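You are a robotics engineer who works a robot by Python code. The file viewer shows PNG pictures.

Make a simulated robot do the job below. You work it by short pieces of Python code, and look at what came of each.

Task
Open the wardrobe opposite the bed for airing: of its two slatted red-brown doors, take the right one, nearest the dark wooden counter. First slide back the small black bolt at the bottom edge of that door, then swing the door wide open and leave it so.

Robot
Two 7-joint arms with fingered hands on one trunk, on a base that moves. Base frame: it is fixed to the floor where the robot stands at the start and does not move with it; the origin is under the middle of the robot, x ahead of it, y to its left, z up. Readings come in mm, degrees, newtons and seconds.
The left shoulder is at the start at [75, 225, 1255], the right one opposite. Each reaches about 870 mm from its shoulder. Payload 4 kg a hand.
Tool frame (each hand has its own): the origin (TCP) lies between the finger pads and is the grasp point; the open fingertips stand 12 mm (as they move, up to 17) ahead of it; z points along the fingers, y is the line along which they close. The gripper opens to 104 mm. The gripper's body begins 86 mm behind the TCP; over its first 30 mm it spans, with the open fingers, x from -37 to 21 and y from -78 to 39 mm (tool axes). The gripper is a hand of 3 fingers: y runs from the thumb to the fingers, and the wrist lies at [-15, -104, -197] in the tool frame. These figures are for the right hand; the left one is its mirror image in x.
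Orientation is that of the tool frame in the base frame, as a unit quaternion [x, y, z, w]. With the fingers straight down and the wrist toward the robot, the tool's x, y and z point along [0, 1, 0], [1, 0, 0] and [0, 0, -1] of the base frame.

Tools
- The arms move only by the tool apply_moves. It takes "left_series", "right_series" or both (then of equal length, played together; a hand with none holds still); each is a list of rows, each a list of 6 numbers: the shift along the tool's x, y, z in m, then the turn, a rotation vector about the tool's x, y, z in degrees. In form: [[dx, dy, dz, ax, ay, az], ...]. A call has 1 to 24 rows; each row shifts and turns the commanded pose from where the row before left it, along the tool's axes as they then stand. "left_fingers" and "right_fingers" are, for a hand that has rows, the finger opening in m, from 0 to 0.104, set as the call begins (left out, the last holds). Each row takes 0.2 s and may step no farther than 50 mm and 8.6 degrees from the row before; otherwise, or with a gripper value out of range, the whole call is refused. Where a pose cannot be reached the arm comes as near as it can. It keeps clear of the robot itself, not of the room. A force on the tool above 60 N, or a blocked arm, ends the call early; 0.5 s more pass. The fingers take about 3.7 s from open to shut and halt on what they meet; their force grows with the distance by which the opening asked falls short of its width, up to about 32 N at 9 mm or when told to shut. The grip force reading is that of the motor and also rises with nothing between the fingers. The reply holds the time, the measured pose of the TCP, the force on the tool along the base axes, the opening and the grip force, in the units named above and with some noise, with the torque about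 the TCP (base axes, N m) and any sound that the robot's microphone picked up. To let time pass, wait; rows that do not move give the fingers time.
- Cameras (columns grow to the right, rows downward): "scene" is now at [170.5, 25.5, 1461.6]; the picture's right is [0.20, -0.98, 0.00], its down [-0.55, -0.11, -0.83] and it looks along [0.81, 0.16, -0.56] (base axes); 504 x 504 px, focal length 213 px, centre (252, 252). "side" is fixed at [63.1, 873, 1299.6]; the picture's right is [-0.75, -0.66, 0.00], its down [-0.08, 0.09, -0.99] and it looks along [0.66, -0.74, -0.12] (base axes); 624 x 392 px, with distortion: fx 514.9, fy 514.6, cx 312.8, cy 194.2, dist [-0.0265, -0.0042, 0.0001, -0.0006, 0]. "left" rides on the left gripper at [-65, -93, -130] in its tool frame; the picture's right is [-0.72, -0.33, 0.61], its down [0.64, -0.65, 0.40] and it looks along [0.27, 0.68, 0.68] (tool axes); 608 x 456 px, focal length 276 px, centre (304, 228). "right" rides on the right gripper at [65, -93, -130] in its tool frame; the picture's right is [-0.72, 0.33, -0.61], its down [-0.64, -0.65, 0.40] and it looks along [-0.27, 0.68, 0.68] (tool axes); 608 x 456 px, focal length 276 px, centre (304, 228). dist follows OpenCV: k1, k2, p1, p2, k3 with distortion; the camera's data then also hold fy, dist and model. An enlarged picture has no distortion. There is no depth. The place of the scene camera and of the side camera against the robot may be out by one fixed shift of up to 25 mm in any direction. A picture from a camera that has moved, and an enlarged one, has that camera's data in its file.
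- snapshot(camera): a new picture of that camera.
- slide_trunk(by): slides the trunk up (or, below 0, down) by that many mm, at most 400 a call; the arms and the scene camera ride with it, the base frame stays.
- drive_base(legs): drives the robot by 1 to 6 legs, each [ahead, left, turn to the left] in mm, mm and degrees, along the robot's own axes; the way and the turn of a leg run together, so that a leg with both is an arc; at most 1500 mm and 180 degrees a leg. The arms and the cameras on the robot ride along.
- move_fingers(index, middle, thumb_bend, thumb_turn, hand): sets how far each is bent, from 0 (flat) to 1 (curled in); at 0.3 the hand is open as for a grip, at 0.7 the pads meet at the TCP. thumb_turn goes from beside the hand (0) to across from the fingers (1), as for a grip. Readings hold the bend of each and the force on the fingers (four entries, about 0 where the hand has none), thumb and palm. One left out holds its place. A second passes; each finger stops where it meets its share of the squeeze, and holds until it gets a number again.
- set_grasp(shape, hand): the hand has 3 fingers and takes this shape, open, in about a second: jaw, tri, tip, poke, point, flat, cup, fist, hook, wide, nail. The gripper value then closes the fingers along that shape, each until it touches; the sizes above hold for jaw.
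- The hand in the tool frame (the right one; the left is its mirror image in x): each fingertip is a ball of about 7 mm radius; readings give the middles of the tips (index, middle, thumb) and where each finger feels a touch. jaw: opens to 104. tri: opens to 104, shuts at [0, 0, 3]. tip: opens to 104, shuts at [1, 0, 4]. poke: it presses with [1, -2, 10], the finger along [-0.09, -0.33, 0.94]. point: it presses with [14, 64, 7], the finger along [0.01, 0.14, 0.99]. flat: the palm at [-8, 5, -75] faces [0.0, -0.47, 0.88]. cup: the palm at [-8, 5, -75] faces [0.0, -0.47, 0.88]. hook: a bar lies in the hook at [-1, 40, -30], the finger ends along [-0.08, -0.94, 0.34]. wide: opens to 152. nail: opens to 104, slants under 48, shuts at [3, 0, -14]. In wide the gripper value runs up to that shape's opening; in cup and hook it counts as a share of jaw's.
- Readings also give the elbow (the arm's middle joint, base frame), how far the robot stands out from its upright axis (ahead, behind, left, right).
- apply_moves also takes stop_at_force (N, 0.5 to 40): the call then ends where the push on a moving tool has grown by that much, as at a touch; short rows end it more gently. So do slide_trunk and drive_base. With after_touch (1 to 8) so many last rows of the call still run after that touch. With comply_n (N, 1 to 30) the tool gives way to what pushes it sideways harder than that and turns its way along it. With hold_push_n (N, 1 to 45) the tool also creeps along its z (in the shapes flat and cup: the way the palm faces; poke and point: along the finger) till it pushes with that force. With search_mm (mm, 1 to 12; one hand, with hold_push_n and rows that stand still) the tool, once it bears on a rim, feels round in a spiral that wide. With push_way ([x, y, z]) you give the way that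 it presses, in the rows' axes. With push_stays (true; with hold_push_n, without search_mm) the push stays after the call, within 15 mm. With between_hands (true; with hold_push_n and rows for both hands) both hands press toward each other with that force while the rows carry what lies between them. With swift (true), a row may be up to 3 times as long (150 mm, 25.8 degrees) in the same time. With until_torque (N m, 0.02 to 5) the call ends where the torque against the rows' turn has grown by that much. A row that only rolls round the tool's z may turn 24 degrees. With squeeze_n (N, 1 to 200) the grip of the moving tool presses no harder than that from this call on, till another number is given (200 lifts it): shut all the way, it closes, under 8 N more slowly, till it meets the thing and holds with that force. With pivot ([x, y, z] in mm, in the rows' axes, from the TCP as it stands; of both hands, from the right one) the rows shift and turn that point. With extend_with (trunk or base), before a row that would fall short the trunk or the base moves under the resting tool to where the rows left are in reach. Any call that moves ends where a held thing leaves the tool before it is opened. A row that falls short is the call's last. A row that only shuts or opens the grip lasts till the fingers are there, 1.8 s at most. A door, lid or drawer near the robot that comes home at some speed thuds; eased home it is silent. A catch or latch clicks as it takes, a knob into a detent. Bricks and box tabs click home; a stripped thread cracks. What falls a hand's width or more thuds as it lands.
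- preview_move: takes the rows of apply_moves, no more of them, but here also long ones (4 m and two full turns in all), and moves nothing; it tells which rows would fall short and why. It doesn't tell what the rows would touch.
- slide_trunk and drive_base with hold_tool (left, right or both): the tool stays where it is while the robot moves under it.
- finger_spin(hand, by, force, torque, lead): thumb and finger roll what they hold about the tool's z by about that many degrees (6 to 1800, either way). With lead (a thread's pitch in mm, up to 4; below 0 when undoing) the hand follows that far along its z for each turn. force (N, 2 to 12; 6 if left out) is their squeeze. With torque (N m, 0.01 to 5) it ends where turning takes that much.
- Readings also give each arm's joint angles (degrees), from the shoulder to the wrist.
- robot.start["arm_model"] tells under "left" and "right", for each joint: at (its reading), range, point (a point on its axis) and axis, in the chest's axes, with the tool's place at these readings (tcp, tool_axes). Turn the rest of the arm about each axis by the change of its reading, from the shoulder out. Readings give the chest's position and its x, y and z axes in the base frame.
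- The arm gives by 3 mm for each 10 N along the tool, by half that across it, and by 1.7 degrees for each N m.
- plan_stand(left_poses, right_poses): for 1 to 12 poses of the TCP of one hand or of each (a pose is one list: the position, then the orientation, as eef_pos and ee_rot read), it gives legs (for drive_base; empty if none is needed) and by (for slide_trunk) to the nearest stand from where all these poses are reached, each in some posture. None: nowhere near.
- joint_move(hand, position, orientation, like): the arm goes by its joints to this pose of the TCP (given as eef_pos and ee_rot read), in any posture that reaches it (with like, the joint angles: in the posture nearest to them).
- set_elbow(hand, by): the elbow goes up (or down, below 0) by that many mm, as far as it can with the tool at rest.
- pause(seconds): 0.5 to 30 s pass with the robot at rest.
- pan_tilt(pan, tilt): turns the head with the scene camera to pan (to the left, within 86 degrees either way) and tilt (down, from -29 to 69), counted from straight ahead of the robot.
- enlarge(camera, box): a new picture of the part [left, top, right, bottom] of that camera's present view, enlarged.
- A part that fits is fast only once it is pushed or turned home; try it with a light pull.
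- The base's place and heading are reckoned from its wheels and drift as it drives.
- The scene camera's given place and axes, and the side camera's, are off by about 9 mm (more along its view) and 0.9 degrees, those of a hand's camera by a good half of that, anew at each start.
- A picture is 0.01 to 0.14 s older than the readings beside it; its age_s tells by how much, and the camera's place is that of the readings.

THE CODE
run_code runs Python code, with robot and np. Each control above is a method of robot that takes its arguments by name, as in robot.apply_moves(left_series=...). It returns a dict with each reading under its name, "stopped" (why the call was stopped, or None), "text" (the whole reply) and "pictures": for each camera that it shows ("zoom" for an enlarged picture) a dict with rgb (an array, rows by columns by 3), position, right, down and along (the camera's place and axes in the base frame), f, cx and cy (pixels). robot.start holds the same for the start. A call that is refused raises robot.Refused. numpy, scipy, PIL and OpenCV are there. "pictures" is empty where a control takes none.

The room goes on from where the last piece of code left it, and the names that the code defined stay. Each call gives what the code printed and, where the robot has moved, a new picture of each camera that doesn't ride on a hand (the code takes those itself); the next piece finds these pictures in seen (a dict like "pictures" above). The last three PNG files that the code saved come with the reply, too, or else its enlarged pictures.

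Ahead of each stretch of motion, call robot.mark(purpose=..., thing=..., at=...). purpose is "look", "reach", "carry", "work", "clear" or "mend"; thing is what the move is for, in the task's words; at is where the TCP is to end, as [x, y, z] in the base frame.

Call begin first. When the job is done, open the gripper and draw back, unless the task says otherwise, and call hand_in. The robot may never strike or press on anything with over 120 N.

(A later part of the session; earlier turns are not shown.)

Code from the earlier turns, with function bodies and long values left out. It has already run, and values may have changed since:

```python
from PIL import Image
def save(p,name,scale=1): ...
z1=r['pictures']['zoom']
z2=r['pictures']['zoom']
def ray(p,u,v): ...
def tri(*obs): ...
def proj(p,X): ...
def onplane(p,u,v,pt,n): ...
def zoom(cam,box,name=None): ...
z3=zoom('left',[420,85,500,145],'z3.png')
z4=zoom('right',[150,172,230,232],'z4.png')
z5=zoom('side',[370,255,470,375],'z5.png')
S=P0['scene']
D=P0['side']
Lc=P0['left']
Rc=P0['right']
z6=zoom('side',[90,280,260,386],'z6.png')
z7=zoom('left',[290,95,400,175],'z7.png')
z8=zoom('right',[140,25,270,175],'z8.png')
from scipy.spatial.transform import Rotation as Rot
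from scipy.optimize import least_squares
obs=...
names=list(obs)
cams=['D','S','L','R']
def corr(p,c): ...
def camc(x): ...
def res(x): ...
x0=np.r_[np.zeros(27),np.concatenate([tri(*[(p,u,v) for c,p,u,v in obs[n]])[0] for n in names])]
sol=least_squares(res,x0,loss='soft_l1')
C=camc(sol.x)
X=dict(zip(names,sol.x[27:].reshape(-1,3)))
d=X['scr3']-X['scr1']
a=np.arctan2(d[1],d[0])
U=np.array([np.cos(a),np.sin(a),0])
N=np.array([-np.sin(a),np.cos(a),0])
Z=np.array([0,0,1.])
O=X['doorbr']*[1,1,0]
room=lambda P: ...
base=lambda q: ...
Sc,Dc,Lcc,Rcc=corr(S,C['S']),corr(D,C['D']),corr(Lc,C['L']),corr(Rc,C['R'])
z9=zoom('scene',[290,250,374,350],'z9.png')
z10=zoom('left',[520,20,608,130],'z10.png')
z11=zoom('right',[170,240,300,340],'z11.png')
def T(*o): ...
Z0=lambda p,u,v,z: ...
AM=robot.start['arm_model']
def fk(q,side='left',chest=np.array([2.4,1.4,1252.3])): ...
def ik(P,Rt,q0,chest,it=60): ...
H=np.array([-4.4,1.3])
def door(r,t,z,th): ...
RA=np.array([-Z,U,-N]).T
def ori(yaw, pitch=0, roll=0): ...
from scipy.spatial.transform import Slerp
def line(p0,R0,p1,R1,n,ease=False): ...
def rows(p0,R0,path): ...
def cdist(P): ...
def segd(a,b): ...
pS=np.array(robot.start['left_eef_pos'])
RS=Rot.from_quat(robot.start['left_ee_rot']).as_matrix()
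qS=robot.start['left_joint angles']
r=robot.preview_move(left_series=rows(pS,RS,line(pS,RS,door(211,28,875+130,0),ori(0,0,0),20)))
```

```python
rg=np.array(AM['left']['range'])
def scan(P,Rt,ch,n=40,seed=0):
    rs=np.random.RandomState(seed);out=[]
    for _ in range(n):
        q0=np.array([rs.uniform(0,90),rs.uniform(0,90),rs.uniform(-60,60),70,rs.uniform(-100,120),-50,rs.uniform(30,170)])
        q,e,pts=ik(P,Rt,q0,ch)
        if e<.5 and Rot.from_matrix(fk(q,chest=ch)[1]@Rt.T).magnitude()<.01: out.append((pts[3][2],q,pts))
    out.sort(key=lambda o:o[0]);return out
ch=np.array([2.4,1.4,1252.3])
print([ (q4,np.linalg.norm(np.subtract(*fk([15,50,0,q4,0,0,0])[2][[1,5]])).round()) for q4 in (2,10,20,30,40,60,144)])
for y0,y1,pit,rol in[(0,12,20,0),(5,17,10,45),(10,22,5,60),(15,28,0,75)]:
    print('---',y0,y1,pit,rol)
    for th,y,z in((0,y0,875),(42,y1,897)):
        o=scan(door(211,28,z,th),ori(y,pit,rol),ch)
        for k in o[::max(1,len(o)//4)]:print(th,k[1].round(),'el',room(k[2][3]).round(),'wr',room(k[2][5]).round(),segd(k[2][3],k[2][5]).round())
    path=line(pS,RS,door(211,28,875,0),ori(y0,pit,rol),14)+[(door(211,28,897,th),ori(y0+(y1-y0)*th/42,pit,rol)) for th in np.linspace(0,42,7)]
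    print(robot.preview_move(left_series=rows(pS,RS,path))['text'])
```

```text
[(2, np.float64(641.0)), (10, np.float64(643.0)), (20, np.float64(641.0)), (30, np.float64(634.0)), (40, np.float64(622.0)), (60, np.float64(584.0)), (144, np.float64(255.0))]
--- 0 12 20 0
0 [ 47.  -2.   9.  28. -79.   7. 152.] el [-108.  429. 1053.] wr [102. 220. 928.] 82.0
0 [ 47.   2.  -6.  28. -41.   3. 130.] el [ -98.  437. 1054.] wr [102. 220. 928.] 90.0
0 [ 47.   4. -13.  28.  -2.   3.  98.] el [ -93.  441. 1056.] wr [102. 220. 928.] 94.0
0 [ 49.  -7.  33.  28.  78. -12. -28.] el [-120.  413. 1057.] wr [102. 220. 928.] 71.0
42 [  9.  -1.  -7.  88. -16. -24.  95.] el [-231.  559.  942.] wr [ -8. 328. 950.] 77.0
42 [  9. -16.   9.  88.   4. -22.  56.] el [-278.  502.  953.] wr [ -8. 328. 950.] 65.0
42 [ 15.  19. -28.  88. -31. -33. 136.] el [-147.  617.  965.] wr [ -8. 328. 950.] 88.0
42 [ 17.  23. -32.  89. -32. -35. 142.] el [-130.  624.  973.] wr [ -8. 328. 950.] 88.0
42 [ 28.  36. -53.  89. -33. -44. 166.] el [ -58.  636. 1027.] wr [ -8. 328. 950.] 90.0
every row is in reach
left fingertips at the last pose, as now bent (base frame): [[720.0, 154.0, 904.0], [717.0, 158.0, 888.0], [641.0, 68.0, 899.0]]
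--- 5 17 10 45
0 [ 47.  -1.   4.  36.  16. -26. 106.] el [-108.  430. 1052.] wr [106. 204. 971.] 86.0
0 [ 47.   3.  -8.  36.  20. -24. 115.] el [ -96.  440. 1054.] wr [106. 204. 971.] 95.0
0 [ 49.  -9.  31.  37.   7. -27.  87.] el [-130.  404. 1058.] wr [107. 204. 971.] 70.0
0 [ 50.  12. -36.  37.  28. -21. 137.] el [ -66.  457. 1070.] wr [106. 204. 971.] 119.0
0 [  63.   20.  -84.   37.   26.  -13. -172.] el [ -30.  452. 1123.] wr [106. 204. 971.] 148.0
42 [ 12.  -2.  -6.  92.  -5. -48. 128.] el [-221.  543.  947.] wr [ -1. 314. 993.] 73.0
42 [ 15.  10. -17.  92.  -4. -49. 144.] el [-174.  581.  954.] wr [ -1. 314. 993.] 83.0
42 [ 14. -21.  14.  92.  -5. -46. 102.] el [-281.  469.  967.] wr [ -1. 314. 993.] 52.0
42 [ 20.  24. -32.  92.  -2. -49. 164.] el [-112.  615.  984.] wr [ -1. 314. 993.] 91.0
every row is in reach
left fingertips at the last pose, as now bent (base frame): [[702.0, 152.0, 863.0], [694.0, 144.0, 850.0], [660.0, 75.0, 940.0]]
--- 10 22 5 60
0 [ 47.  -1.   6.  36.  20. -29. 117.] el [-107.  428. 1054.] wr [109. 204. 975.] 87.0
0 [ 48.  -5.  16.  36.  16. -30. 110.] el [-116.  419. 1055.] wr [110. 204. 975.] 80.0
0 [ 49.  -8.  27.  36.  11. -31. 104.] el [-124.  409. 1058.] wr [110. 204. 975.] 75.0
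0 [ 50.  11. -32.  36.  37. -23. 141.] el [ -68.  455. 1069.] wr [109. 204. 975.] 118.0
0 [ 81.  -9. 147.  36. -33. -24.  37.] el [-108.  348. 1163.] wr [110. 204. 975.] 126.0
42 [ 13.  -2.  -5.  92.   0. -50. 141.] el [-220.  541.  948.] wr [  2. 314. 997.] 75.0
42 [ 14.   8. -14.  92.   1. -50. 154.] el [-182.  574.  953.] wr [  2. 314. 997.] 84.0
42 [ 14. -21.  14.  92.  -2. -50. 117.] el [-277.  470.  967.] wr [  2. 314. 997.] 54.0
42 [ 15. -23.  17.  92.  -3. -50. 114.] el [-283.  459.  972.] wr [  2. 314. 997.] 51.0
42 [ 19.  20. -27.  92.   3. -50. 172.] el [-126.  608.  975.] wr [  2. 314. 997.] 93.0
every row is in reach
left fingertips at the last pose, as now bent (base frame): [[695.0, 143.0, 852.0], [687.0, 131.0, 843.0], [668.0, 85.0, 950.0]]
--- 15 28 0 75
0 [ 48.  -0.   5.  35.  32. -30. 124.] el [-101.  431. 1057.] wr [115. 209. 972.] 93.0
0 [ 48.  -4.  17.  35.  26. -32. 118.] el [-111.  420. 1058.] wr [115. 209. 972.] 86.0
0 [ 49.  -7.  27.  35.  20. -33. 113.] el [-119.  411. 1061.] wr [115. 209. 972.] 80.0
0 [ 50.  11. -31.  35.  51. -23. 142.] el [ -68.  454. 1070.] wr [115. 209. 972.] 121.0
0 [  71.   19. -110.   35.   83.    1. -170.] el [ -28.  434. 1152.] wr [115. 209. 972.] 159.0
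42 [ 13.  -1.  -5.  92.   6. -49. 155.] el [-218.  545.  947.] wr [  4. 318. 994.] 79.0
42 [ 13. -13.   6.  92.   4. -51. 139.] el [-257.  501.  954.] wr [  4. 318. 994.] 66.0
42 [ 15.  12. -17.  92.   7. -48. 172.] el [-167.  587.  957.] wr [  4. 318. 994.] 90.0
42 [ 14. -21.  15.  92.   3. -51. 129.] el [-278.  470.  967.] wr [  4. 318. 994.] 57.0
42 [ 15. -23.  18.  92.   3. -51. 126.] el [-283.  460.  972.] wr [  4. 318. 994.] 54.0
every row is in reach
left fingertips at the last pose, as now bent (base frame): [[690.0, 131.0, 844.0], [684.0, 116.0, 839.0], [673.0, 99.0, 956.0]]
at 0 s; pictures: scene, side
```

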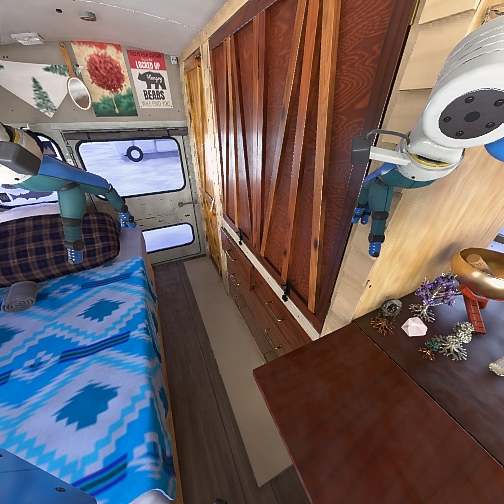

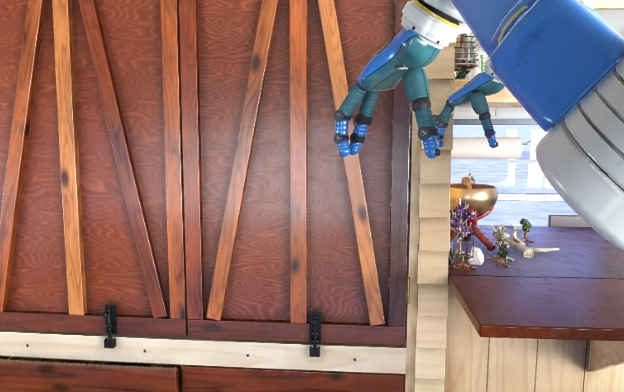

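```python
def show(r,keys=('time','left_eef_pos','left_force','left_moment','left_finger_gap','left_finger_force','left_finger forces','left_fingertips','left_joint angles','chest position')):
    print('stopped:',r['stopped'])
    for k in keys:print(k,r.get(k))
    Rm=Rot.from_quat(r['left_ee_rot']).as_matrix();p=np.array(r['left_eef_pos']);w=p+Rm@[15,-104,-197];el=np.array(r['left_elbow'])
    f=np.array(r['left_force'])
    print('room tcp',room(p),'wrist',room(w),'elbow',room(el),'forearm-counter',round(segd(el,w)),'F(u,n,z)',np.array([f@U,f@N,f[2]]))
    for k in r:
        if 'sound' in k or 'touch' in k or 'hear' in k:print(k,r[k])
Rg=ori(6,18,35);pg=door(211,27,875,0);pre=pg-75*Rg[:,2]
path=line(pS,RS,pre,Rg,20,ease=True);rw=rows(pS,RS,path)
print(np.linalg.norm(np.array(rw)[:,:3],axis=1).max(),np.linalg.norm(np.array(rw)[:,3:],axis=1).max())
pv=robot.preview_move(left_series=rw);print(pv['text'])
assert 'every row is in reach' in pv['text']
robot.mark(purpose='reach',thing='small black bolt of the right wardrobe door',at=[float(v) for v in pg])
r=robot.apply_moves(left_series=rw,left_fingers=0.045);show(r);print(r['text'])
cp,cR=pre,Rg
L1=robot.snapshot(camera='left')['pictures']['left'];save(L1,'l.png',1.5)
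c=proj(L1,X['knob']);print(c)
L1z=zoom('left',[c[0]-80,c[1]-60,c[0]+80,c[1]+60],'lz.png')
```

```text
0.03594340340884164 6.3455175862381115
every row is in reach
left fingertips at the last pose, as now bent (base frame): [[802.0, 140.0, 873.0], [793.0, 137.0, 859.0], [741.0, 59.0, 932.0]]
stopped: None
time 5.2
left_eef_pos [767.1, 100.5, 900.7]
left_force [-0.1, 0.3, 0.6]
left_moment [-0.03, -0.02, -0.02]
left_finger_gap 45.5
left_finger_force 0.0
left_finger forces [0.0, 0.0, 0.0, 0.0, 0.0, 0.1]
left_fingertips [[-6.5, 29.3, 3.1], [11.2, 29.6, 5.0], [-0.8, -31.3, 3.0]]
left_joint angles [34.2, 19.1, -26.9, 70.3, 11.0, -40.9, 133.4]
chest position [3.2, -0.1, 1252.7]
room tcp [194.88  99.48 900.7 ] wrist [  83.31  261.48 1006.34] elbow [ -78.6   543.59 1018.1 ] forearm-counter 135 F(u,n,z) [0.1 0.3 0.6]
time: 5.2
left_eef_pos: [767.1, 100.5, 900.7]
left_ee_rot: [0.089, 0.804, -0.385, 0.443]
left_force: [-0.1, 0.3, 0.6]
left_moment: [-0.03, -0.02, -0.02]
left_finger_gap: 45.5
left_finger_force: 0.0
left_shape: jaw
left_bend: [0.53, 0.52, 0.53, 1.0]
left_finger forces: [0.0, 0.0, 0.0, 0.0, 0.0, 0.1]
left_fingertips: [[-6.5, 29.3, 3.1], [11.2, 29.6, 5.0], [-0.8, -31.3, 3.0]]
left_joint angles: [34.2, 19.1, -26.9, 70.3, 11.0, -40.9, 133.4]
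left_elbow: [282.4, 293.1, 1018.1]
right_eef_pos: [530.9, -84.2, 1282.6]
right_ee_rot: [0.707, 0.707, -0.001, -0.001]
right_force: [-0.8, 0.6, -0.8]
right_moment: [-0.01, 0.0, -0.02]
right_finger_gap: 103.7
right_finger_force: 0.1
right_shape: jaw
right_bend: [0.3, 0.3, 0.3, 0.97]
right_finger forces: [0.1, 0.0, 0.1, 0.0, 0.0, 0.0]
right_fingertips: [[5.8, 58.5, 3.0], [-10.9, 59.6, 3.4], [0.1, -59.1, 1.9]]
right_joint angles: [92.4, 56.5, -49.6, 111.4, -103.9, 101.4, -109.4]
right_elbow: [350.2, -386.9, 1360.3]
left joints allow a turn about the tool's z of: [90.0, -90.0]
trunk travel left (down, up): [-669.0, 271.0]
robot x, y, heading: [-0.4, -0.5, 0.2]
stands out: [799.0, 342.0, 373.0, 458.0]
chest position: [3.2, -0.1, 1252.7]
chest axes: [[1.0, -0.0001, -0.0029], [0.0001, 1.0, 0.0001], [0.0029, -0.0001, 1.0]]
head pan, tilt: [11.5, 34.2]
[355.38 299.59]
at 5 s; pictures: scene, side, l.png, lz.png
```

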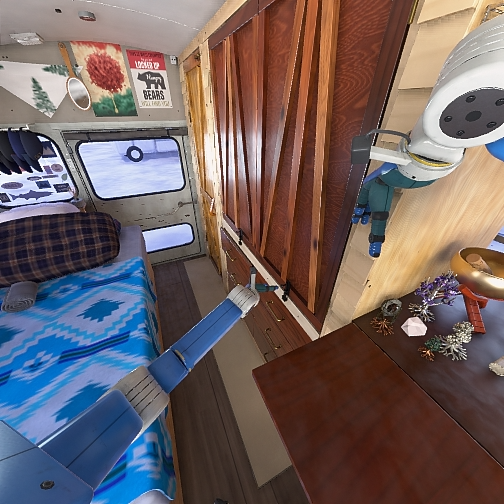

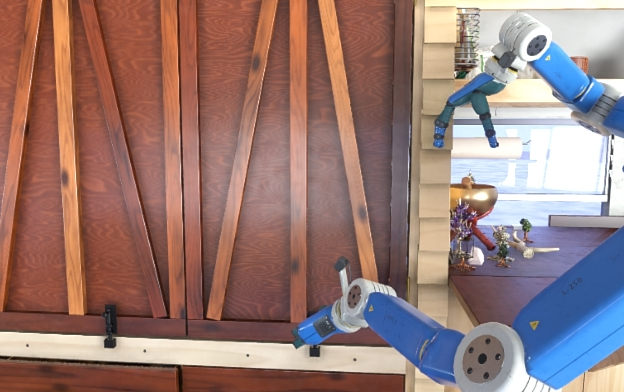

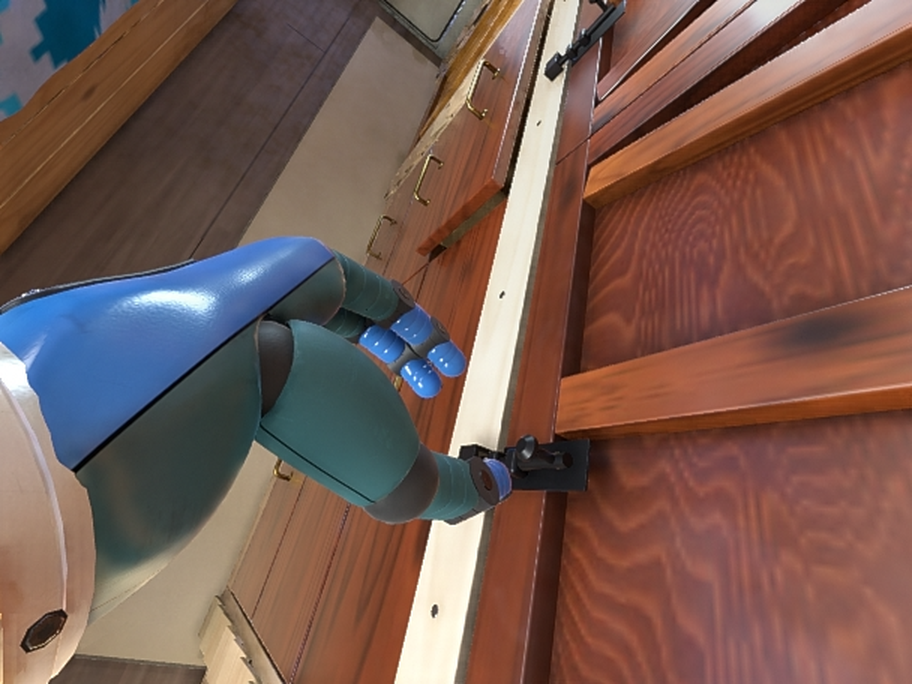

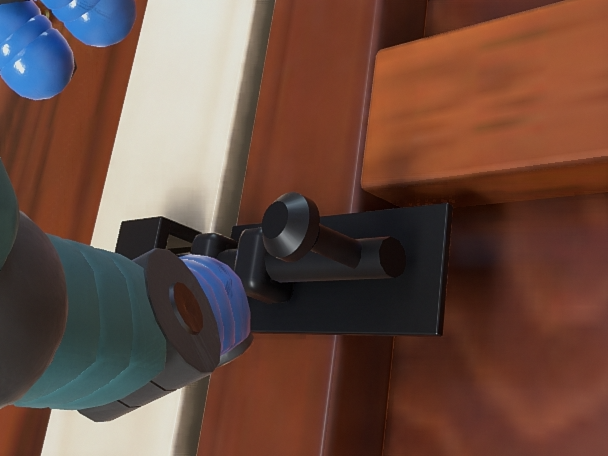

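```python
from PIL import ImageDraw
r1=r;Rm1=Rot.from_quat(r1['left_ee_rot']).as_matrix();p1=np.array(r1['left_eef_pos'])
tips1=[p1+Rm1@np.array(t) for t in r1['left_fingertips']]
def mark_img(p,pts,name,rad=7,pp=None):
    im=Image.fromarray(p['rgb']);d=ImageDraw.Draw(im);q=pp or p
    for P in pts:
        c=proj(q,P);rr=rad*q['f']/((P-q['position'])@q['along']);d.ellipse([c[0]-rr,c[1]-rr,c[0]+rr,c[1]+rr],outline=(255,255,0));d.point(tuple(c),fill=(255,0,0));print(name,c,rr)
    im.save(name)
zf=zoom('left',[230,190,340,275]);mark_img(zf,tips1,'a.png')
zs=zoom('scene',[225,245,309,329]);mark_img(zs,tips1+[X['knob']],'b.png',pp=corr(zs,C['S']))
zd=zoom('side',[410,60,520,160]);
Rr=Rot.from_quat(r1['right_ee_rot']).as_matrix();tipsR=[np.array(r1['right_eef_pos'])+Rr@np.array(t) for t in r1['right_fingertips']]
mark_img(zd,tipsR,'c.png',pp=corr(zd,C['D']))
```

```text
a.png [410.36 297.8 ] 54.50897684830006
a.png [322.21 384.48] 52.772385603311456
a.png [564.56 748.67] 68.98436008817
b.png [241.22 245.88] 10.642590868926678
b.png [245.57 272.59] 10.64235663680037
b.png [302.54 257.23] 11.313762509510752
b.png [336.65 247.3 ] 10.417347091903919
c.png [209.29 323.27] 13.063481363444996
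c.png [222.5 323.4] 12.90445300913928
c.png [428.64 323.75] 14.045112176863874
at 5 s; pictures: a.png, b.png, c.png
```

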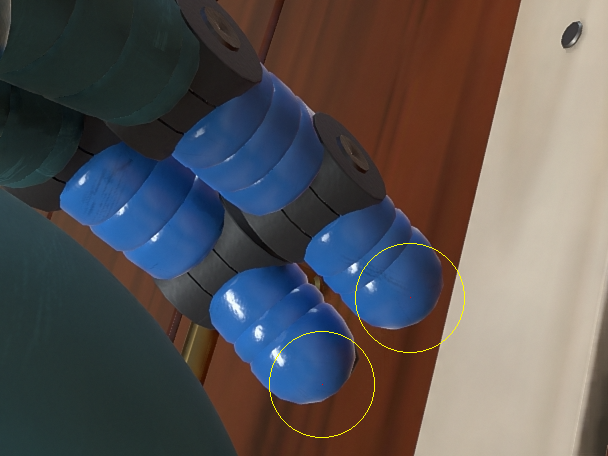

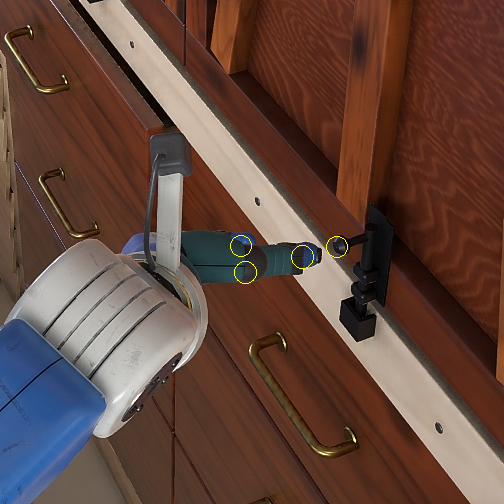

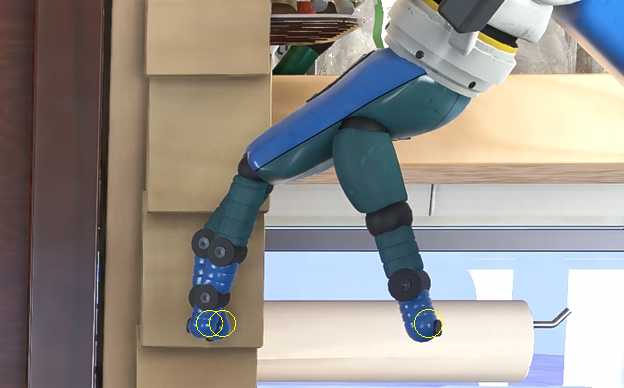

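```python
def corr(p,c):
    B=np.array([p['right'],p['down'],p['along']]).T
    B2=B@Rot.from_rotvec(np.radians(c[3:6])).as_matrix();q=dict(p)
    q['position']=np.array(p['position'])+B@c[:3]+c[6:9]
    q['right'],q['down'],q['along']=B2.T
    return q
def camc(x):
    return {c:np.r_[x[6*i:6*i+6],x[24:27] if c in 'DS' else np.zeros(3)] for i,c in enumerate(cams)}
obs['knob'].append(('L',L1z,275,220));obs['ptl'].append(('L',L1z,447,204));obs['ptr'].append(('L',L1z,438,334));obs['rodtop'].append(('L',L1z,393,257))
obs['scr2'].append(('L',zf,571,35));obs['scr1'].append(('L',L1,434.5/1.5,611/1.5));obs['scr3'].append(('L',L1,539/1.5,123/1.5));obs['drw'].append(('L',L1,492/1.5,181/1.5))
known=[('L',zf,391,277,tips1[0],8),('L',zf,304,353,tips1[1],8),('D',zd,421,327,tipsR[2],3),('D',zd,201,327,tipsR[0],3)]
def res(x):
    C=camc(x);X=x[27:].reshape(-1,3);r=[]
    for i,nm in enumerate(names):
        for c,p,u,v in obs[nm]:
            s=2 if p['f']>600 else 0.8
            r+=list((proj(corr(p,C[c]),X[i])-[u,v])/s)
    for c,p,u,v,P,s in known:r+=list((proj(corr(p,C[c]),P)-[u,v])/s)
    for i,c in enumerate(cams):
        k=1 if c in 'DS' else .55
        r+=list(x[6*i:6*i+3]/(np.array([4.5,4.5,8])*k))+list(x[6*i+3:6*i+6]/(.55*k))
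    r+=list(x[24:27]/14)
    g=lambda n:X[names.index(n)]
    r+=[(g('scr1')[2]-g('scr3')[2])/.5,(g('scr2')[2]-g('scr3')[2])/.5,(g('knob')[2]-g('knob2')[2])/1]
    return np.array(r)
x0=np.r_[np.zeros(27),sol.x[27:]]
sol2=least_squares(res,x0,loss='soft_l1');C=camc(sol2.x);X=dict(zip(names,sol2.x[27:].reshape(-1,3)))
print(C,sol2.cost)
for n in names:print(n,X[n],room(X[n]))
for c,p,u,v,P,s in known:print(proj(corr(p,C[c]),P)-[u,v])
print([proj(corr(p,C[c]),X['knob'])-[u,v] for c,p,u,v in obs['knob']])
print('hinge top',T(('D',z5,273,72),('S',z9,241,261),('L',z10,518,79),('R',z11,248,158)))
print('hinge bot',T(('D',z5,272,155),('S',z9,224,325),('L',z10,507,208),('R',z11,187,203)))
kn=room(X['knob']);Lz=corr(L1z,C['L'])
for nm,uv in dict(rim=(287,225),back=(297,229),stembase=(352,253)).items():print(nm,room(onplane(Lz,*uv,X['knob'],U)))
print('dia',67*((X['knob']-Lz['position'])@Lz['along'])/Lz['f'])
print('keeper top',room(onplane(corr(z1,C['D']),335,261,X['kbr'],N)))
```

```text
{'D': array([-0.67,  1.28,  3.58,  0.09, -0.31, -0.07,  1.27, 14.59,  6.51]), 'S': array([-1.5 , -1.28, -6.97,  0.2 , -0.6 ,  0.32,  1.27, 14.59,  6.51]), 'L': array([ 2.17,  2.28, -7.33, -0.16,  0.1 , -0.13,  0.  ,  0.  ,  0.  ]), 'R': array([-1.51, -1.07,  0.85, -0.35,  0.02,  0.14,  0.  ,  0.  ,  0.  ])} 29.011431017338023
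knob [805.27  60.32 879.22] [201.46  44.46 879.22]
ptl [837.1   41.32 893.66] [215.63  10.2  893.66]
ptr [815.09  24.57 893.87] [187.97   9.92 893.87]
pbr [815.34  24.38 820.79] [188.06   9.62 820.79]
kbr [806.44  39.56 792.38] [190.    27.11 792.38]
rodtop [820.78  39.72 887.58] [201.58  18.67 887.58]
scr1 [750.34 -19.63 782.94] [109.64  13.19 782.94]
scr2 [950.76 131.39 782.92] [360.59  14.48 782.92]
scr3 [1151.34  281.76  782.94] [611.27  15.14 782.94]
knob2 [1200.47  355.17  879.46] [694.53  44.63 879.46]
p2tr [1208.21  320.42  894.11] [679.97  12.14 894.11]
slat [1007.87  166.52  864.07] [427.37   8.51 864.07]
drw [1069.64  247.87  745.6 ] [525.51  36.81 745.6 ]
doorbl [1071.76  213.64  820.48] [506.75   8.09 820.48]
doorbr [662.93 -92.53 819.69] [ -4.01   6.98 819.69]
cseam [ 589.17 -146.85  986.21] [-95.62   7.52 986.21]
ccorner [406.16  93.41 987.59] [-98.74 309.52 987.59]
[ 0.26 -4.07]
[2.61 3.92]
[0.17 0.54]
[ 1.14 -0.19]
[array([-0.29,  1.02]), array([-1.93,  3.05]), array([0.62, 0.24]), array([-0.23, -2.15]), array([1.46, 0.79])]
hinge top (array([ -7.76,   7.2 , 979.1 ]), [0.4, 0.9, 0.8, 0.2])
hinge bot (array([ -8.22,   6.91, 919.2 ]), [0.1, 0.3, 0.7, 0.7])
rim [201.44  41.7  879.5 ]
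back [201.47  39.06 879.7 ]
stembase [201.48  22.84 879.9 ]
dia 14.044437761918514
keeper top [189.99  27.17 811.6 ]
at 5 s; pictures: none, as the robot has not moved
```

```python
H=np.array([-8.0,7.0]);rk=209.5;zk=879.5;tk=26.5
gp=np.array([1.5,-0.5,3.5])
pg=door(rk,tk,zk,0)-Rg@gp
robot.mark(purpose='reach',thing='small black bolt of the right wardrobe door',at=[float(v) for v in pg])
r=robot.apply_moves(left_series=rows(cp,cR,line(cp,cR,pg,Rg,7,ease=True)),left_fingers=0.034);show(r);cp,cR=pg,Rg
def tips(r):
    Rm=Rot.from_quat(r['left_ee_rot']).as_matrix();return [np.array(r['left_eef_pos'])+Rm@np.array(t) for t in r['left_fingertips']]
print(room(tips(r)))
L2=robot.snapshot(camera='left')['pictures']['left'];c=proj(L2,X['knob'])
L2z=zoom('left',[c[0]-70,c[1]-60,c[0]+90,c[1]+60]);mark_img(L2z,[X['knob']],'a.png',rad=3,pp=corr(L2z,C['L']))
zs=zoom('scene',[235,250,319,334],'b.png')
```

```text
stopped: None
time 7.0
left_eef_pos [809.5, 52.7, 883.3]
left_force [-0.3, -0.4, 0.1]
left_moment [-0.02, 0.01, 0.01]
left_finger_gap 33.9
left_finger_force 0.1
left_finger forces [0.1, 0.0, 0.0, 0.0, 0.1, 0.1]
left_fingertips [[-5.9, 23.5, 4.2], [11.3, 24.0, 4.7], [0.0, -25.2, 3.0]]
left_joint angles [44.6, 10.8, -28.1, 49.4, 7.8, -32.6, 135.6]
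chest position [3.4, -0.5, 1252.8]
room tcp [200.3   35.82 883.3 ] wrist [ 88.74 197.82 988.94] elbow [ -78.18  473.05 1047.9 ] forearm-counter 108 F(u,n,z) [-0.48 -0.14  0.1 ]
[[223.    36.84 873.9 ]
 [213.26  39.84 860.03]
 [180.45  26.39 896.  ]]
a.png [254.05 207.39] 17.606834035238123
at 7 s; pictures: scene, side, a.png, b.png
```

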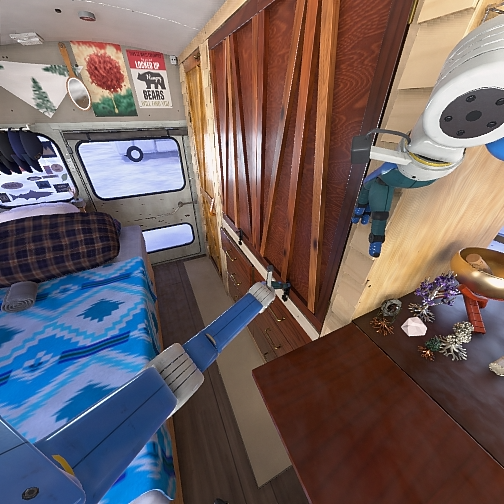

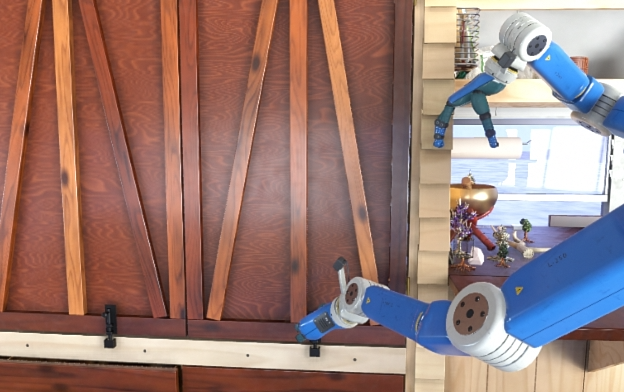

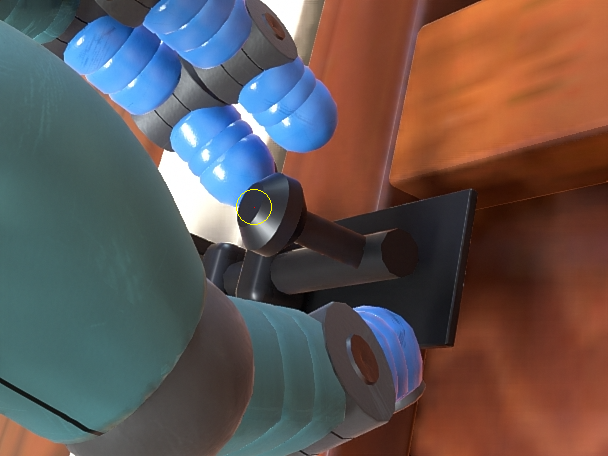

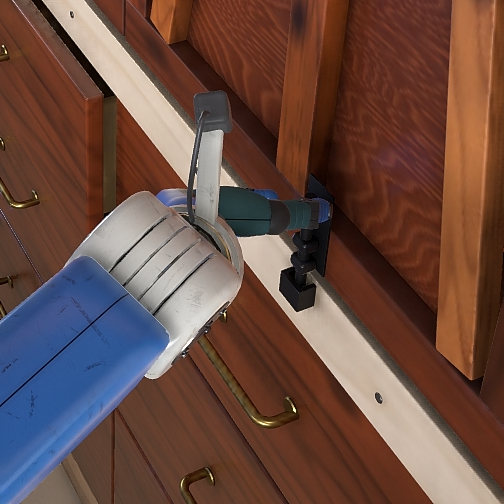

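```python
pg2=pg-1.2*N
robot.mark(purpose='reach',thing='small black bolt of the right wardrobe door',at=[float(v) for v in pg2])
r=robot.apply_moves(left_series=rows(cp,cR,line(cp,cR,pg2,Rg,1))+[[0]*6]*5,left_fingers=0.0,squeeze_n=16);show(r);cp=pg2
print(room(tips(r)))
L3z=zoom('left',[c[0]-70,c[1]-60,c[0]+90,c[1]+60],'a.png')
```

```text
stopped: None
time 9.5
left_eef_pos [810.0, 50.0, 885.0]
left_force [2.3, -2.3, 1.4]
left_moment [0.0, -0.04, -0.07]
left_finger_gap 7.0
left_finger_force 16.1
left_finger forces [7.9, 5.0, 0.0, 0.0, 10.3, 0.0]
left_fingertips [[-6.0, 8.0, 3.5], [11.6, 14.5, 2.4], [-0.4, -2.8, 1.1]]
left_joint angles [44.9, 10.5, -28.1, 49.1, 7.8, -32.4, 135.6]
chest position [4.9, -1.6, 1252.1]
room tcp [199.09  33.35 885.  ] wrist [ 87.29 195.78 989.73] elbow [ -80.66  473.41 1047.3 ] forearm-counter 106 F(u,n,z) [ 0.47 -3.22  1.4 ]
left_touch [[-1.4, 8.4, -2.1], [9.7, 10.8, 1.2], [0.7, -0.3, 1.4]]
[[209.39  30.97 884.3 ]
 [204.07  37.05 867.33]
 [197.19  31.51 886.49]]
at 10 s; pictures: scene, side, a.png
```

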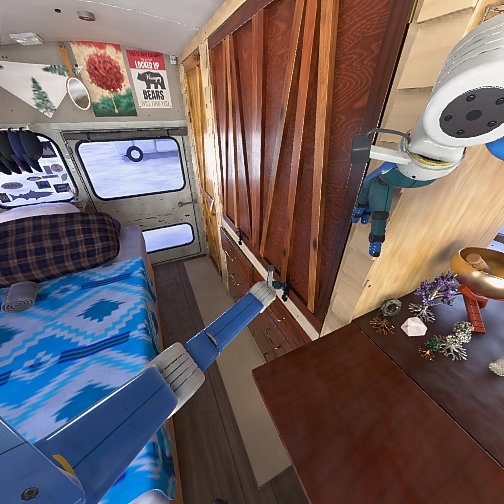

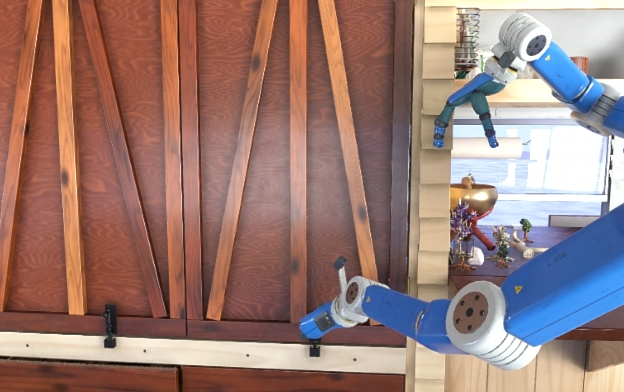

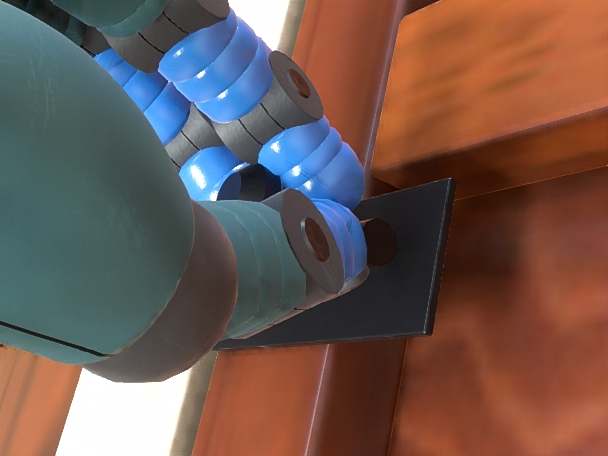

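```python
up=cp+Z*28
robot.mark(purpose='work',thing='slide back the small black bolt',at=[float(v) for v in up])
r=robot.apply_moves(left_series=rows(cp,cR,line(cp,cR,up,cR,10)),stop_at_force=10);show(r);print(r['text'][:400])
print(room(tips(r)))
L4z=zoom('left',[c[0]-70,c[1]-60,c[0]+90,c[1]+60],'a.png')
zs=zoom('scene',[246,250,330,334]);save(zs['rgb'][130:340,140:350],'b.png',3)
zd=zoom('side',[283,322,347,366],'c.png')
```

```text
stopped: None
time 11.8
left_eef_pos [809.5, 50.1, 911.0]
left_force [2.7, -4.1, -2.2]
left_moment [-0.02, 0.0, -0.03]
left_finger_gap 4.9
left_finger_force 15.4
left_finger forces [0.0, 7.2, 0.1, 0.1, 0.0, 0.1]
left_fingertips [[-5.4, 6.2, 2.4], [11.0, 14.8, 3.8], [1.9, -2.5, 0.9]]
left_joint angles [44.5, 11.8, -27.2, 54.9, 8.8, -37.5, 134.6]
chest position [4.6, -1.7, 1252.0]
room tcp [198.75  33.73 911.  ] wrist [  87.57  196.03 1016.59] elbow [ -74.62  478.   1047.1 ] forearm-counter 114 F(u,n,z) [-0.29 -4.9  -2.2 ]
left_touch [None, [8.7, 14.3, -0.6], None]
time: 11.8
left_eef_pos: [809.5, 50.1, 911.0]
left_ee_rot: [0.088, 0.804, -0.387, 0.443]
left_force: [2.7, -4.1, -2.2]
left_moment: [-0.02, 0.0, -0.03]
left_finger_gap: 4.9
left_finger_force: 15.4
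left_shape: jaw
left_bend: [0.71, 0.64, 0.73, 1.0]
left_finger forces: [0.0, 7.2, 0.1, 0.1, 0.0, 0.1]
left_fingertips: [[-5.4, 6.2, 2.4], [11.0, 14.8, 3.8], [1.9, -2.5, 0.9]]
left_touch: [-, [8.7, 14.3, 
[[207.14  32.03 911.1 ]
 [204.38  36.1  893.19]
 [195.71  32.6  910.6 ]]
at 12 s; pictures: scene, side, a.png, b.png, c.png
```

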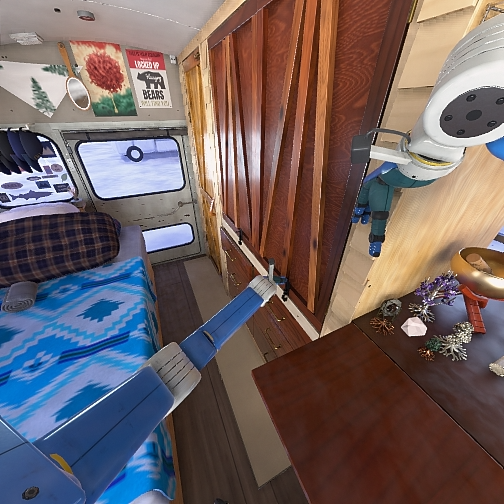

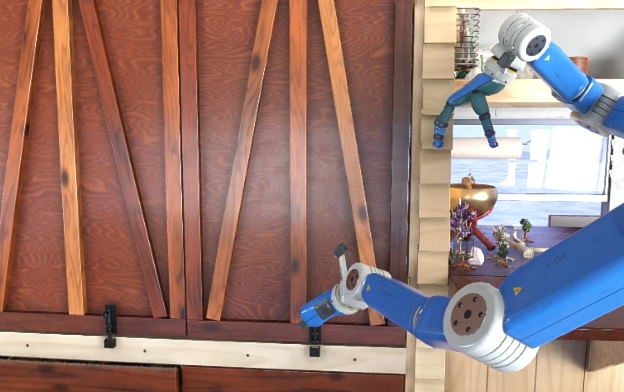

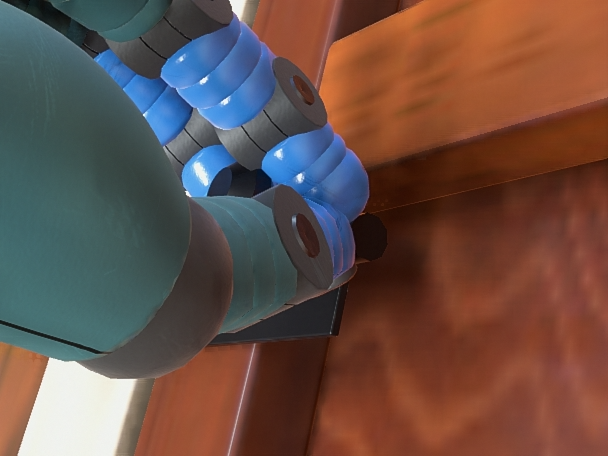

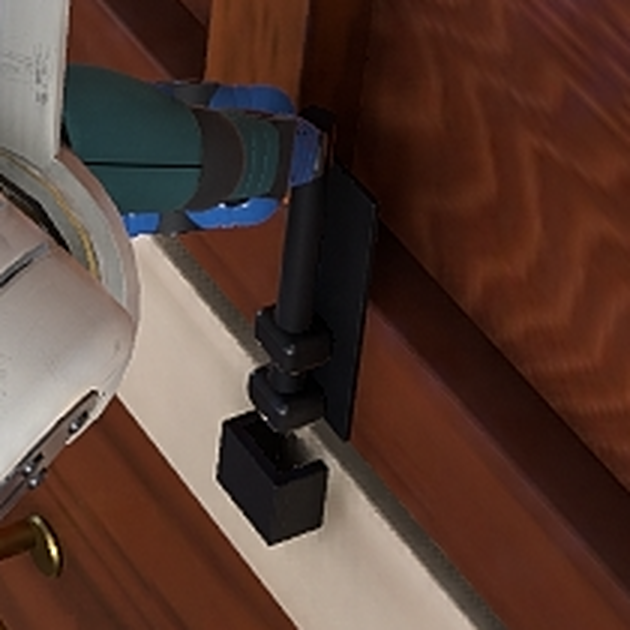

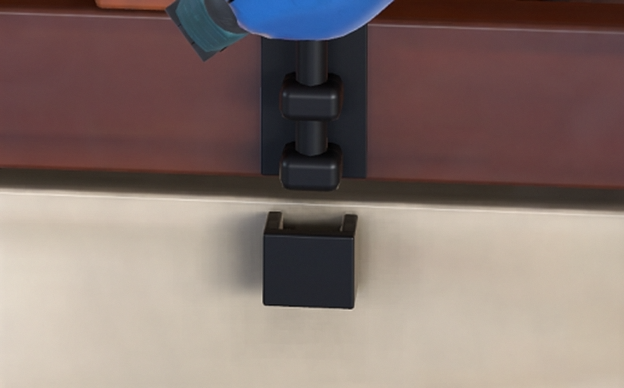

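```python
for nm,p,uv in(('before',L2z,(399,253)),('grip',L3z,(379,242)),('now',L4z,(369,237))):
    print(nm,room(onplane(corr(p,C['L']),*uv,X['rodtop'],N)))
zdc=corr(zd,C['D'])
print('guide bottom',room(onplane(zdc,311,191,base([0,25.5,0]),N)),'keeper top',room(onplane(zdc,310,236,X['kbr'],N)))
def pull_pose(th,y1=17,p1=20):
    s=th/42;R=ori(6+(y1-6)*s,18+(p1-18)*s,35)
    return door(rk,tk-1.2,zk+28-1.5*min(1,th/3),th)-R@gp,R
q=r['left_joint angles'];ch=np.array(r['chest position'])
for th in range(0,49,6):
    p,R=pull_pose(th);q,e,pts=ik(p,R,q,ch);print(th,q.round(),room(pts[3]).round(),room(pts[5]).round(),segd(pts[3],pts[5]).round(),room(p+R@[-65,-93,-130]).round())
print(pull_pose(0)[0],cp)
```

```text
before [201.73  18.66 887.1 ]
grip [201.09  18.64 887.5 ]
now [201.23  18.66 911.1 ]
guide bottom [201.37  25.54 822.9 ] keeper top [201.43  27.12 811.3 ]
0 [ 45.  12. -27.  53.  10. -36. 134.] [ -72.  472. 1050.] [  91.  197. 1016.] 116.0 [ 154.  122. 1051.]
6 [ 41.  14. -27.  60.   7. -40. 136.] [ -76.  494. 1035.] [  83.  216. 1015.] 116.0 [ 148.  141. 1050.]
12 [ 37.  15. -26.  67.   5. -44. 138.] [ -82.  515. 1021.] [  72.  233. 1016.] 116.0 [ 140.  160. 1050.]
18 [ 33.  16. -26.  74.   3. -47. 139.] [ -89.  534. 1009.] [  60.  250. 1017.] 114.0 [ 129.  179. 1051.]
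24 [ 29.  17. -25.  80.   1. -50. 141.] [-98. 552. 998.] [  45.  265. 1018.] 110.0 [ 117.  196. 1051.]
30 [ 25.  18. -25.  86.  -1. -54. 142.] [-109.  568.  988.] [  29.  279. 1018.] 103.0 [ 103.  212. 1052.]
36 [ 22.  18. -25.  91.  -4. -57. 144.] [-121.  582.  979.] [  11.  292. 1019.] 95.0 [  87.  227. 1052.]
42 [ 19.  18. -25.  96.  -6. -60. 145.] [-134.  595.  971.] [  -8.  303. 1020.] 83.0 [  69.  240. 1053.]
48 [ 15.  18. -26. 100.  -9. -63. 147.] [-148.  605.  963.] [ -29.  312. 1021.] 71.0 [  50.  251. 1053.]
[811.44  53.69 909.48] [811.44  53.69 881.48]
at 12 s; pictures: none, as the robot has not moved
```

```python
cp=up
s=np.arange(1,25)/24;ths=40*(0.45*s+0.55*(3*s*s-2*s**3))
path=[pull_pose(t,y1=16) for t in ths];rw=rows(cp,cR,path)
pv=robot.preview_move(left_series=rw);assert 'every row is in reach' in pv['text'],pv['text']
robot.mark(purpose='work',thing='pull the right wardrobe door open by the bolt knob',at=[float(v) for v in path[-1][0]])
r=robot.apply_moves(left_series=rw,stop_at_force=22);show(r);print(r['text'][:200])
print(room(tips(r)),path[-1][0])
L5=robot.snapshot(camera='left')['pictures']['left'];save(L5,'a.png',1.5)
zs=zoom('scene',[140,200,350,410],'b.png')
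```

```text
stopped: None
time 18.5
left_eef_pos [680.0, 117.9, 911.0]
left_force [1.1, 1.6, 0.5]
left_moment [-0.01, -0.02, 0.14]
left_finger_gap 3.4
left_finger_force 15.7
left_finger forces [16.4, 5.2, 0.0, 0.0, 14.3, 0.0]
left_fingertips [[-6.5, 6.8, 1.5], [11.3, 13.0, 4.2], [0.3, -1.6, 2.9]]
left_joint angles [20.2, 19.4, -26.2, 95.3, -4.0, -59.0, 145.2]
chest position [3.0, 0.3, 1253.5]
room tcp [135.45 165.49 911.  ] wrist [   0.01  303.4  1022.74] elbow [-123.92  599.08  978.  ] forearm-counter 92 F(u,n,z) [1.84 0.63 0.5 ]
left_touch [[-3.1, 5.7, 6.8], [11.7, 9.3, 0.9], [0.7, -0.1, -0.1]]
time: 18.5
left_eef_pos: [680.0, 117.9, 911.0]
left_ee_rot: [0.018, 0.818, -0.342, 0.462]
left_force: [1.1, 1.6, 0.5]
left_moment: [-0.01, -0.02, 0.14]
left_finger_gap: 3.4
left_finger_force: 15.7
lef
[[144.91 166.17 911.79]
 [138.93 168.24 893.84]
 [134.81 162.24 910.65]] [681.71 117.63 908.08]
at 19 s; pictures: scene, side, a.png, b.png
```

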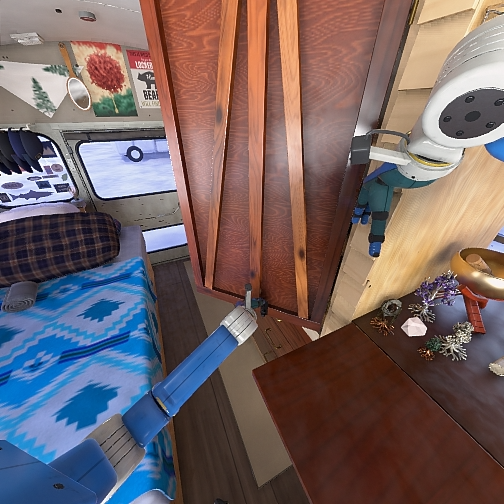

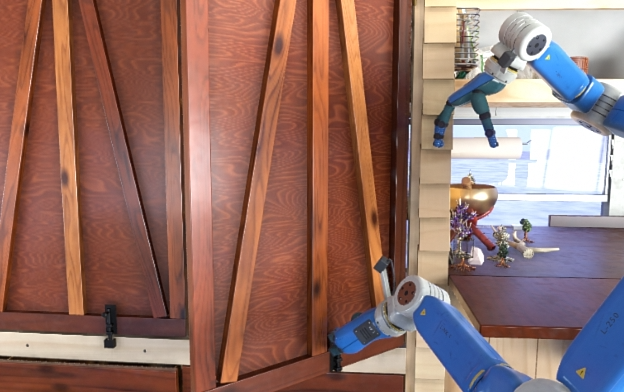

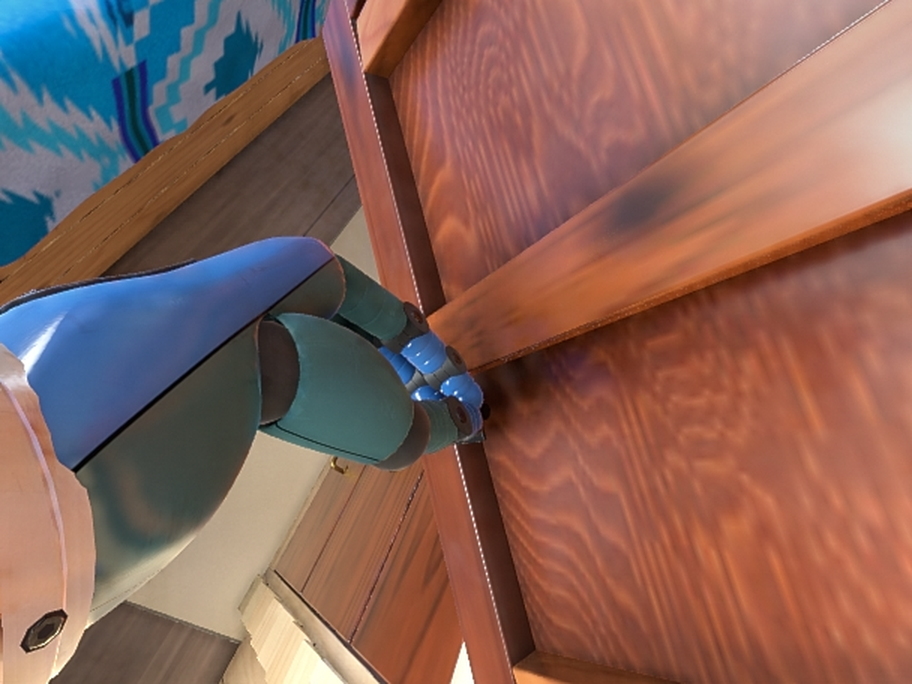

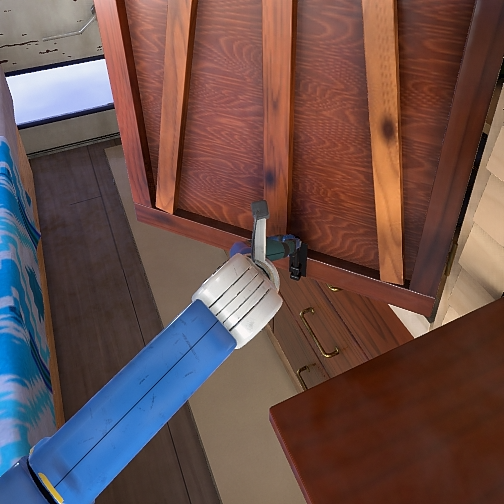

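```python
def polar(P):
    q=room(P);d=q[:2]-H;return np.array([np.hypot(*d),np.degrees(np.arctan2(d[1],d[0])),q[2]])
def indoor(P,th):
    q=room(P);d=q[:2]-H;c_,s_=np.cos(np.radians(th)),np.sin(np.radians(th));return np.array([d[0]*c_+d[1]*s_,-d[0]*s_+d[1]*c_,q[2]])
er=lambda th:U*np.cos(np.radians(th))+N*np.sin(np.radians(th));en=lambda th:er(th+90)
print('bottom free corner',polar(onplane(corr(zs,C['S']),138,220,[0,0,820.3],Z)))
Dn=corr(seen['side'],C['D'])
for uv in((188.5,200),(209.5,200)):print(indoor(onplane(Dn,*uv,door(515,0,0,40),er(40)),40))
L5z=zoom('left',[c[0]-70,c[1]-60,c[0]+90,c[1]+60],'a.png')
ze=zoom('side',[150,160,278,240],'b.png')
zd=zoom('side',[305,330,385,380],'c.png')
```

```text
bottom free corner [517.34  41.44 820.3 ]
[ 515.03   14.25 1195.4 ]
[ 515.02   98.19 1204.6 ]
at 19 s; pictures: a.png, b.png, c.png
```

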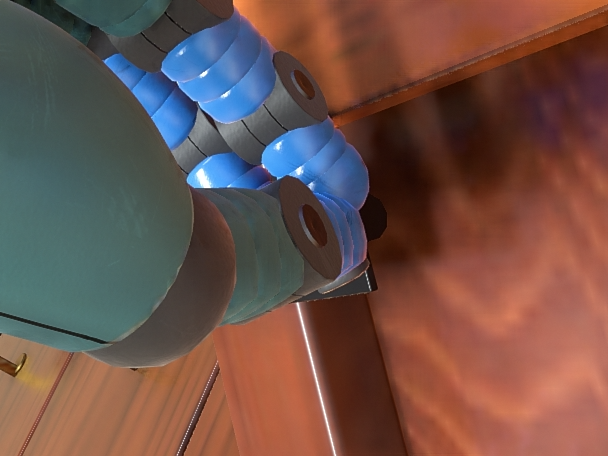

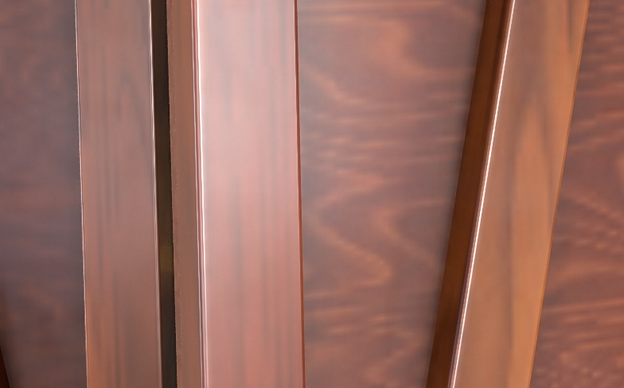

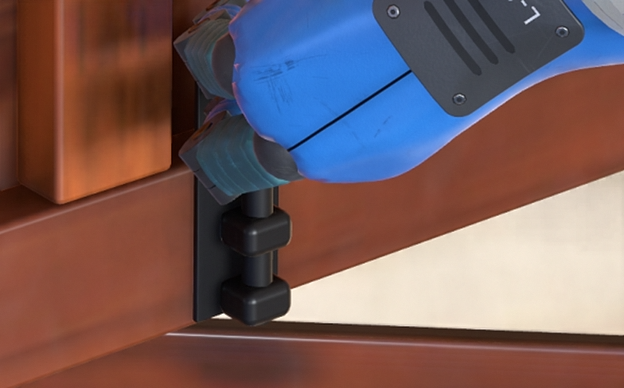

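```python
zec=corr(ze,C['D'])
for th in (41.4,41.8):
  for uv in((172,194),(203,194)):print(th,indoor(onplane(zec,*uv,door(515,0,0,th),er(th)),th))
print('rod top',indoor(onplane(corr(L5z,C['L']),368,216,door(209.5,11.7,0,41.6),en(41.6)),41.6))
cp,cR=path[-1];rpull=r
robot.mark(purpose='look',thing='room for the left elbow and the swinging door',at=[float(v) for v in cp])
r=robot.pan_tilt(pan=72,tilt=38);print(r['stopped'])
S2=robot.snapshot(camera='scene')['pictures']['scene'];save(S2,'a.png',2)
```

```text
41.4 [ 515.    -13.31 1193.8 ]
41.4 [ 514.97   13.05 1196.6 ]
41.8 [ 515.03  -16.57 1193.8 ]
41.8 [ 514.99    9.24 1196.6 ]
rod top [211.12  11.66 913.6 ]
None
at 20 s; pictures: scene, side, a.png
```

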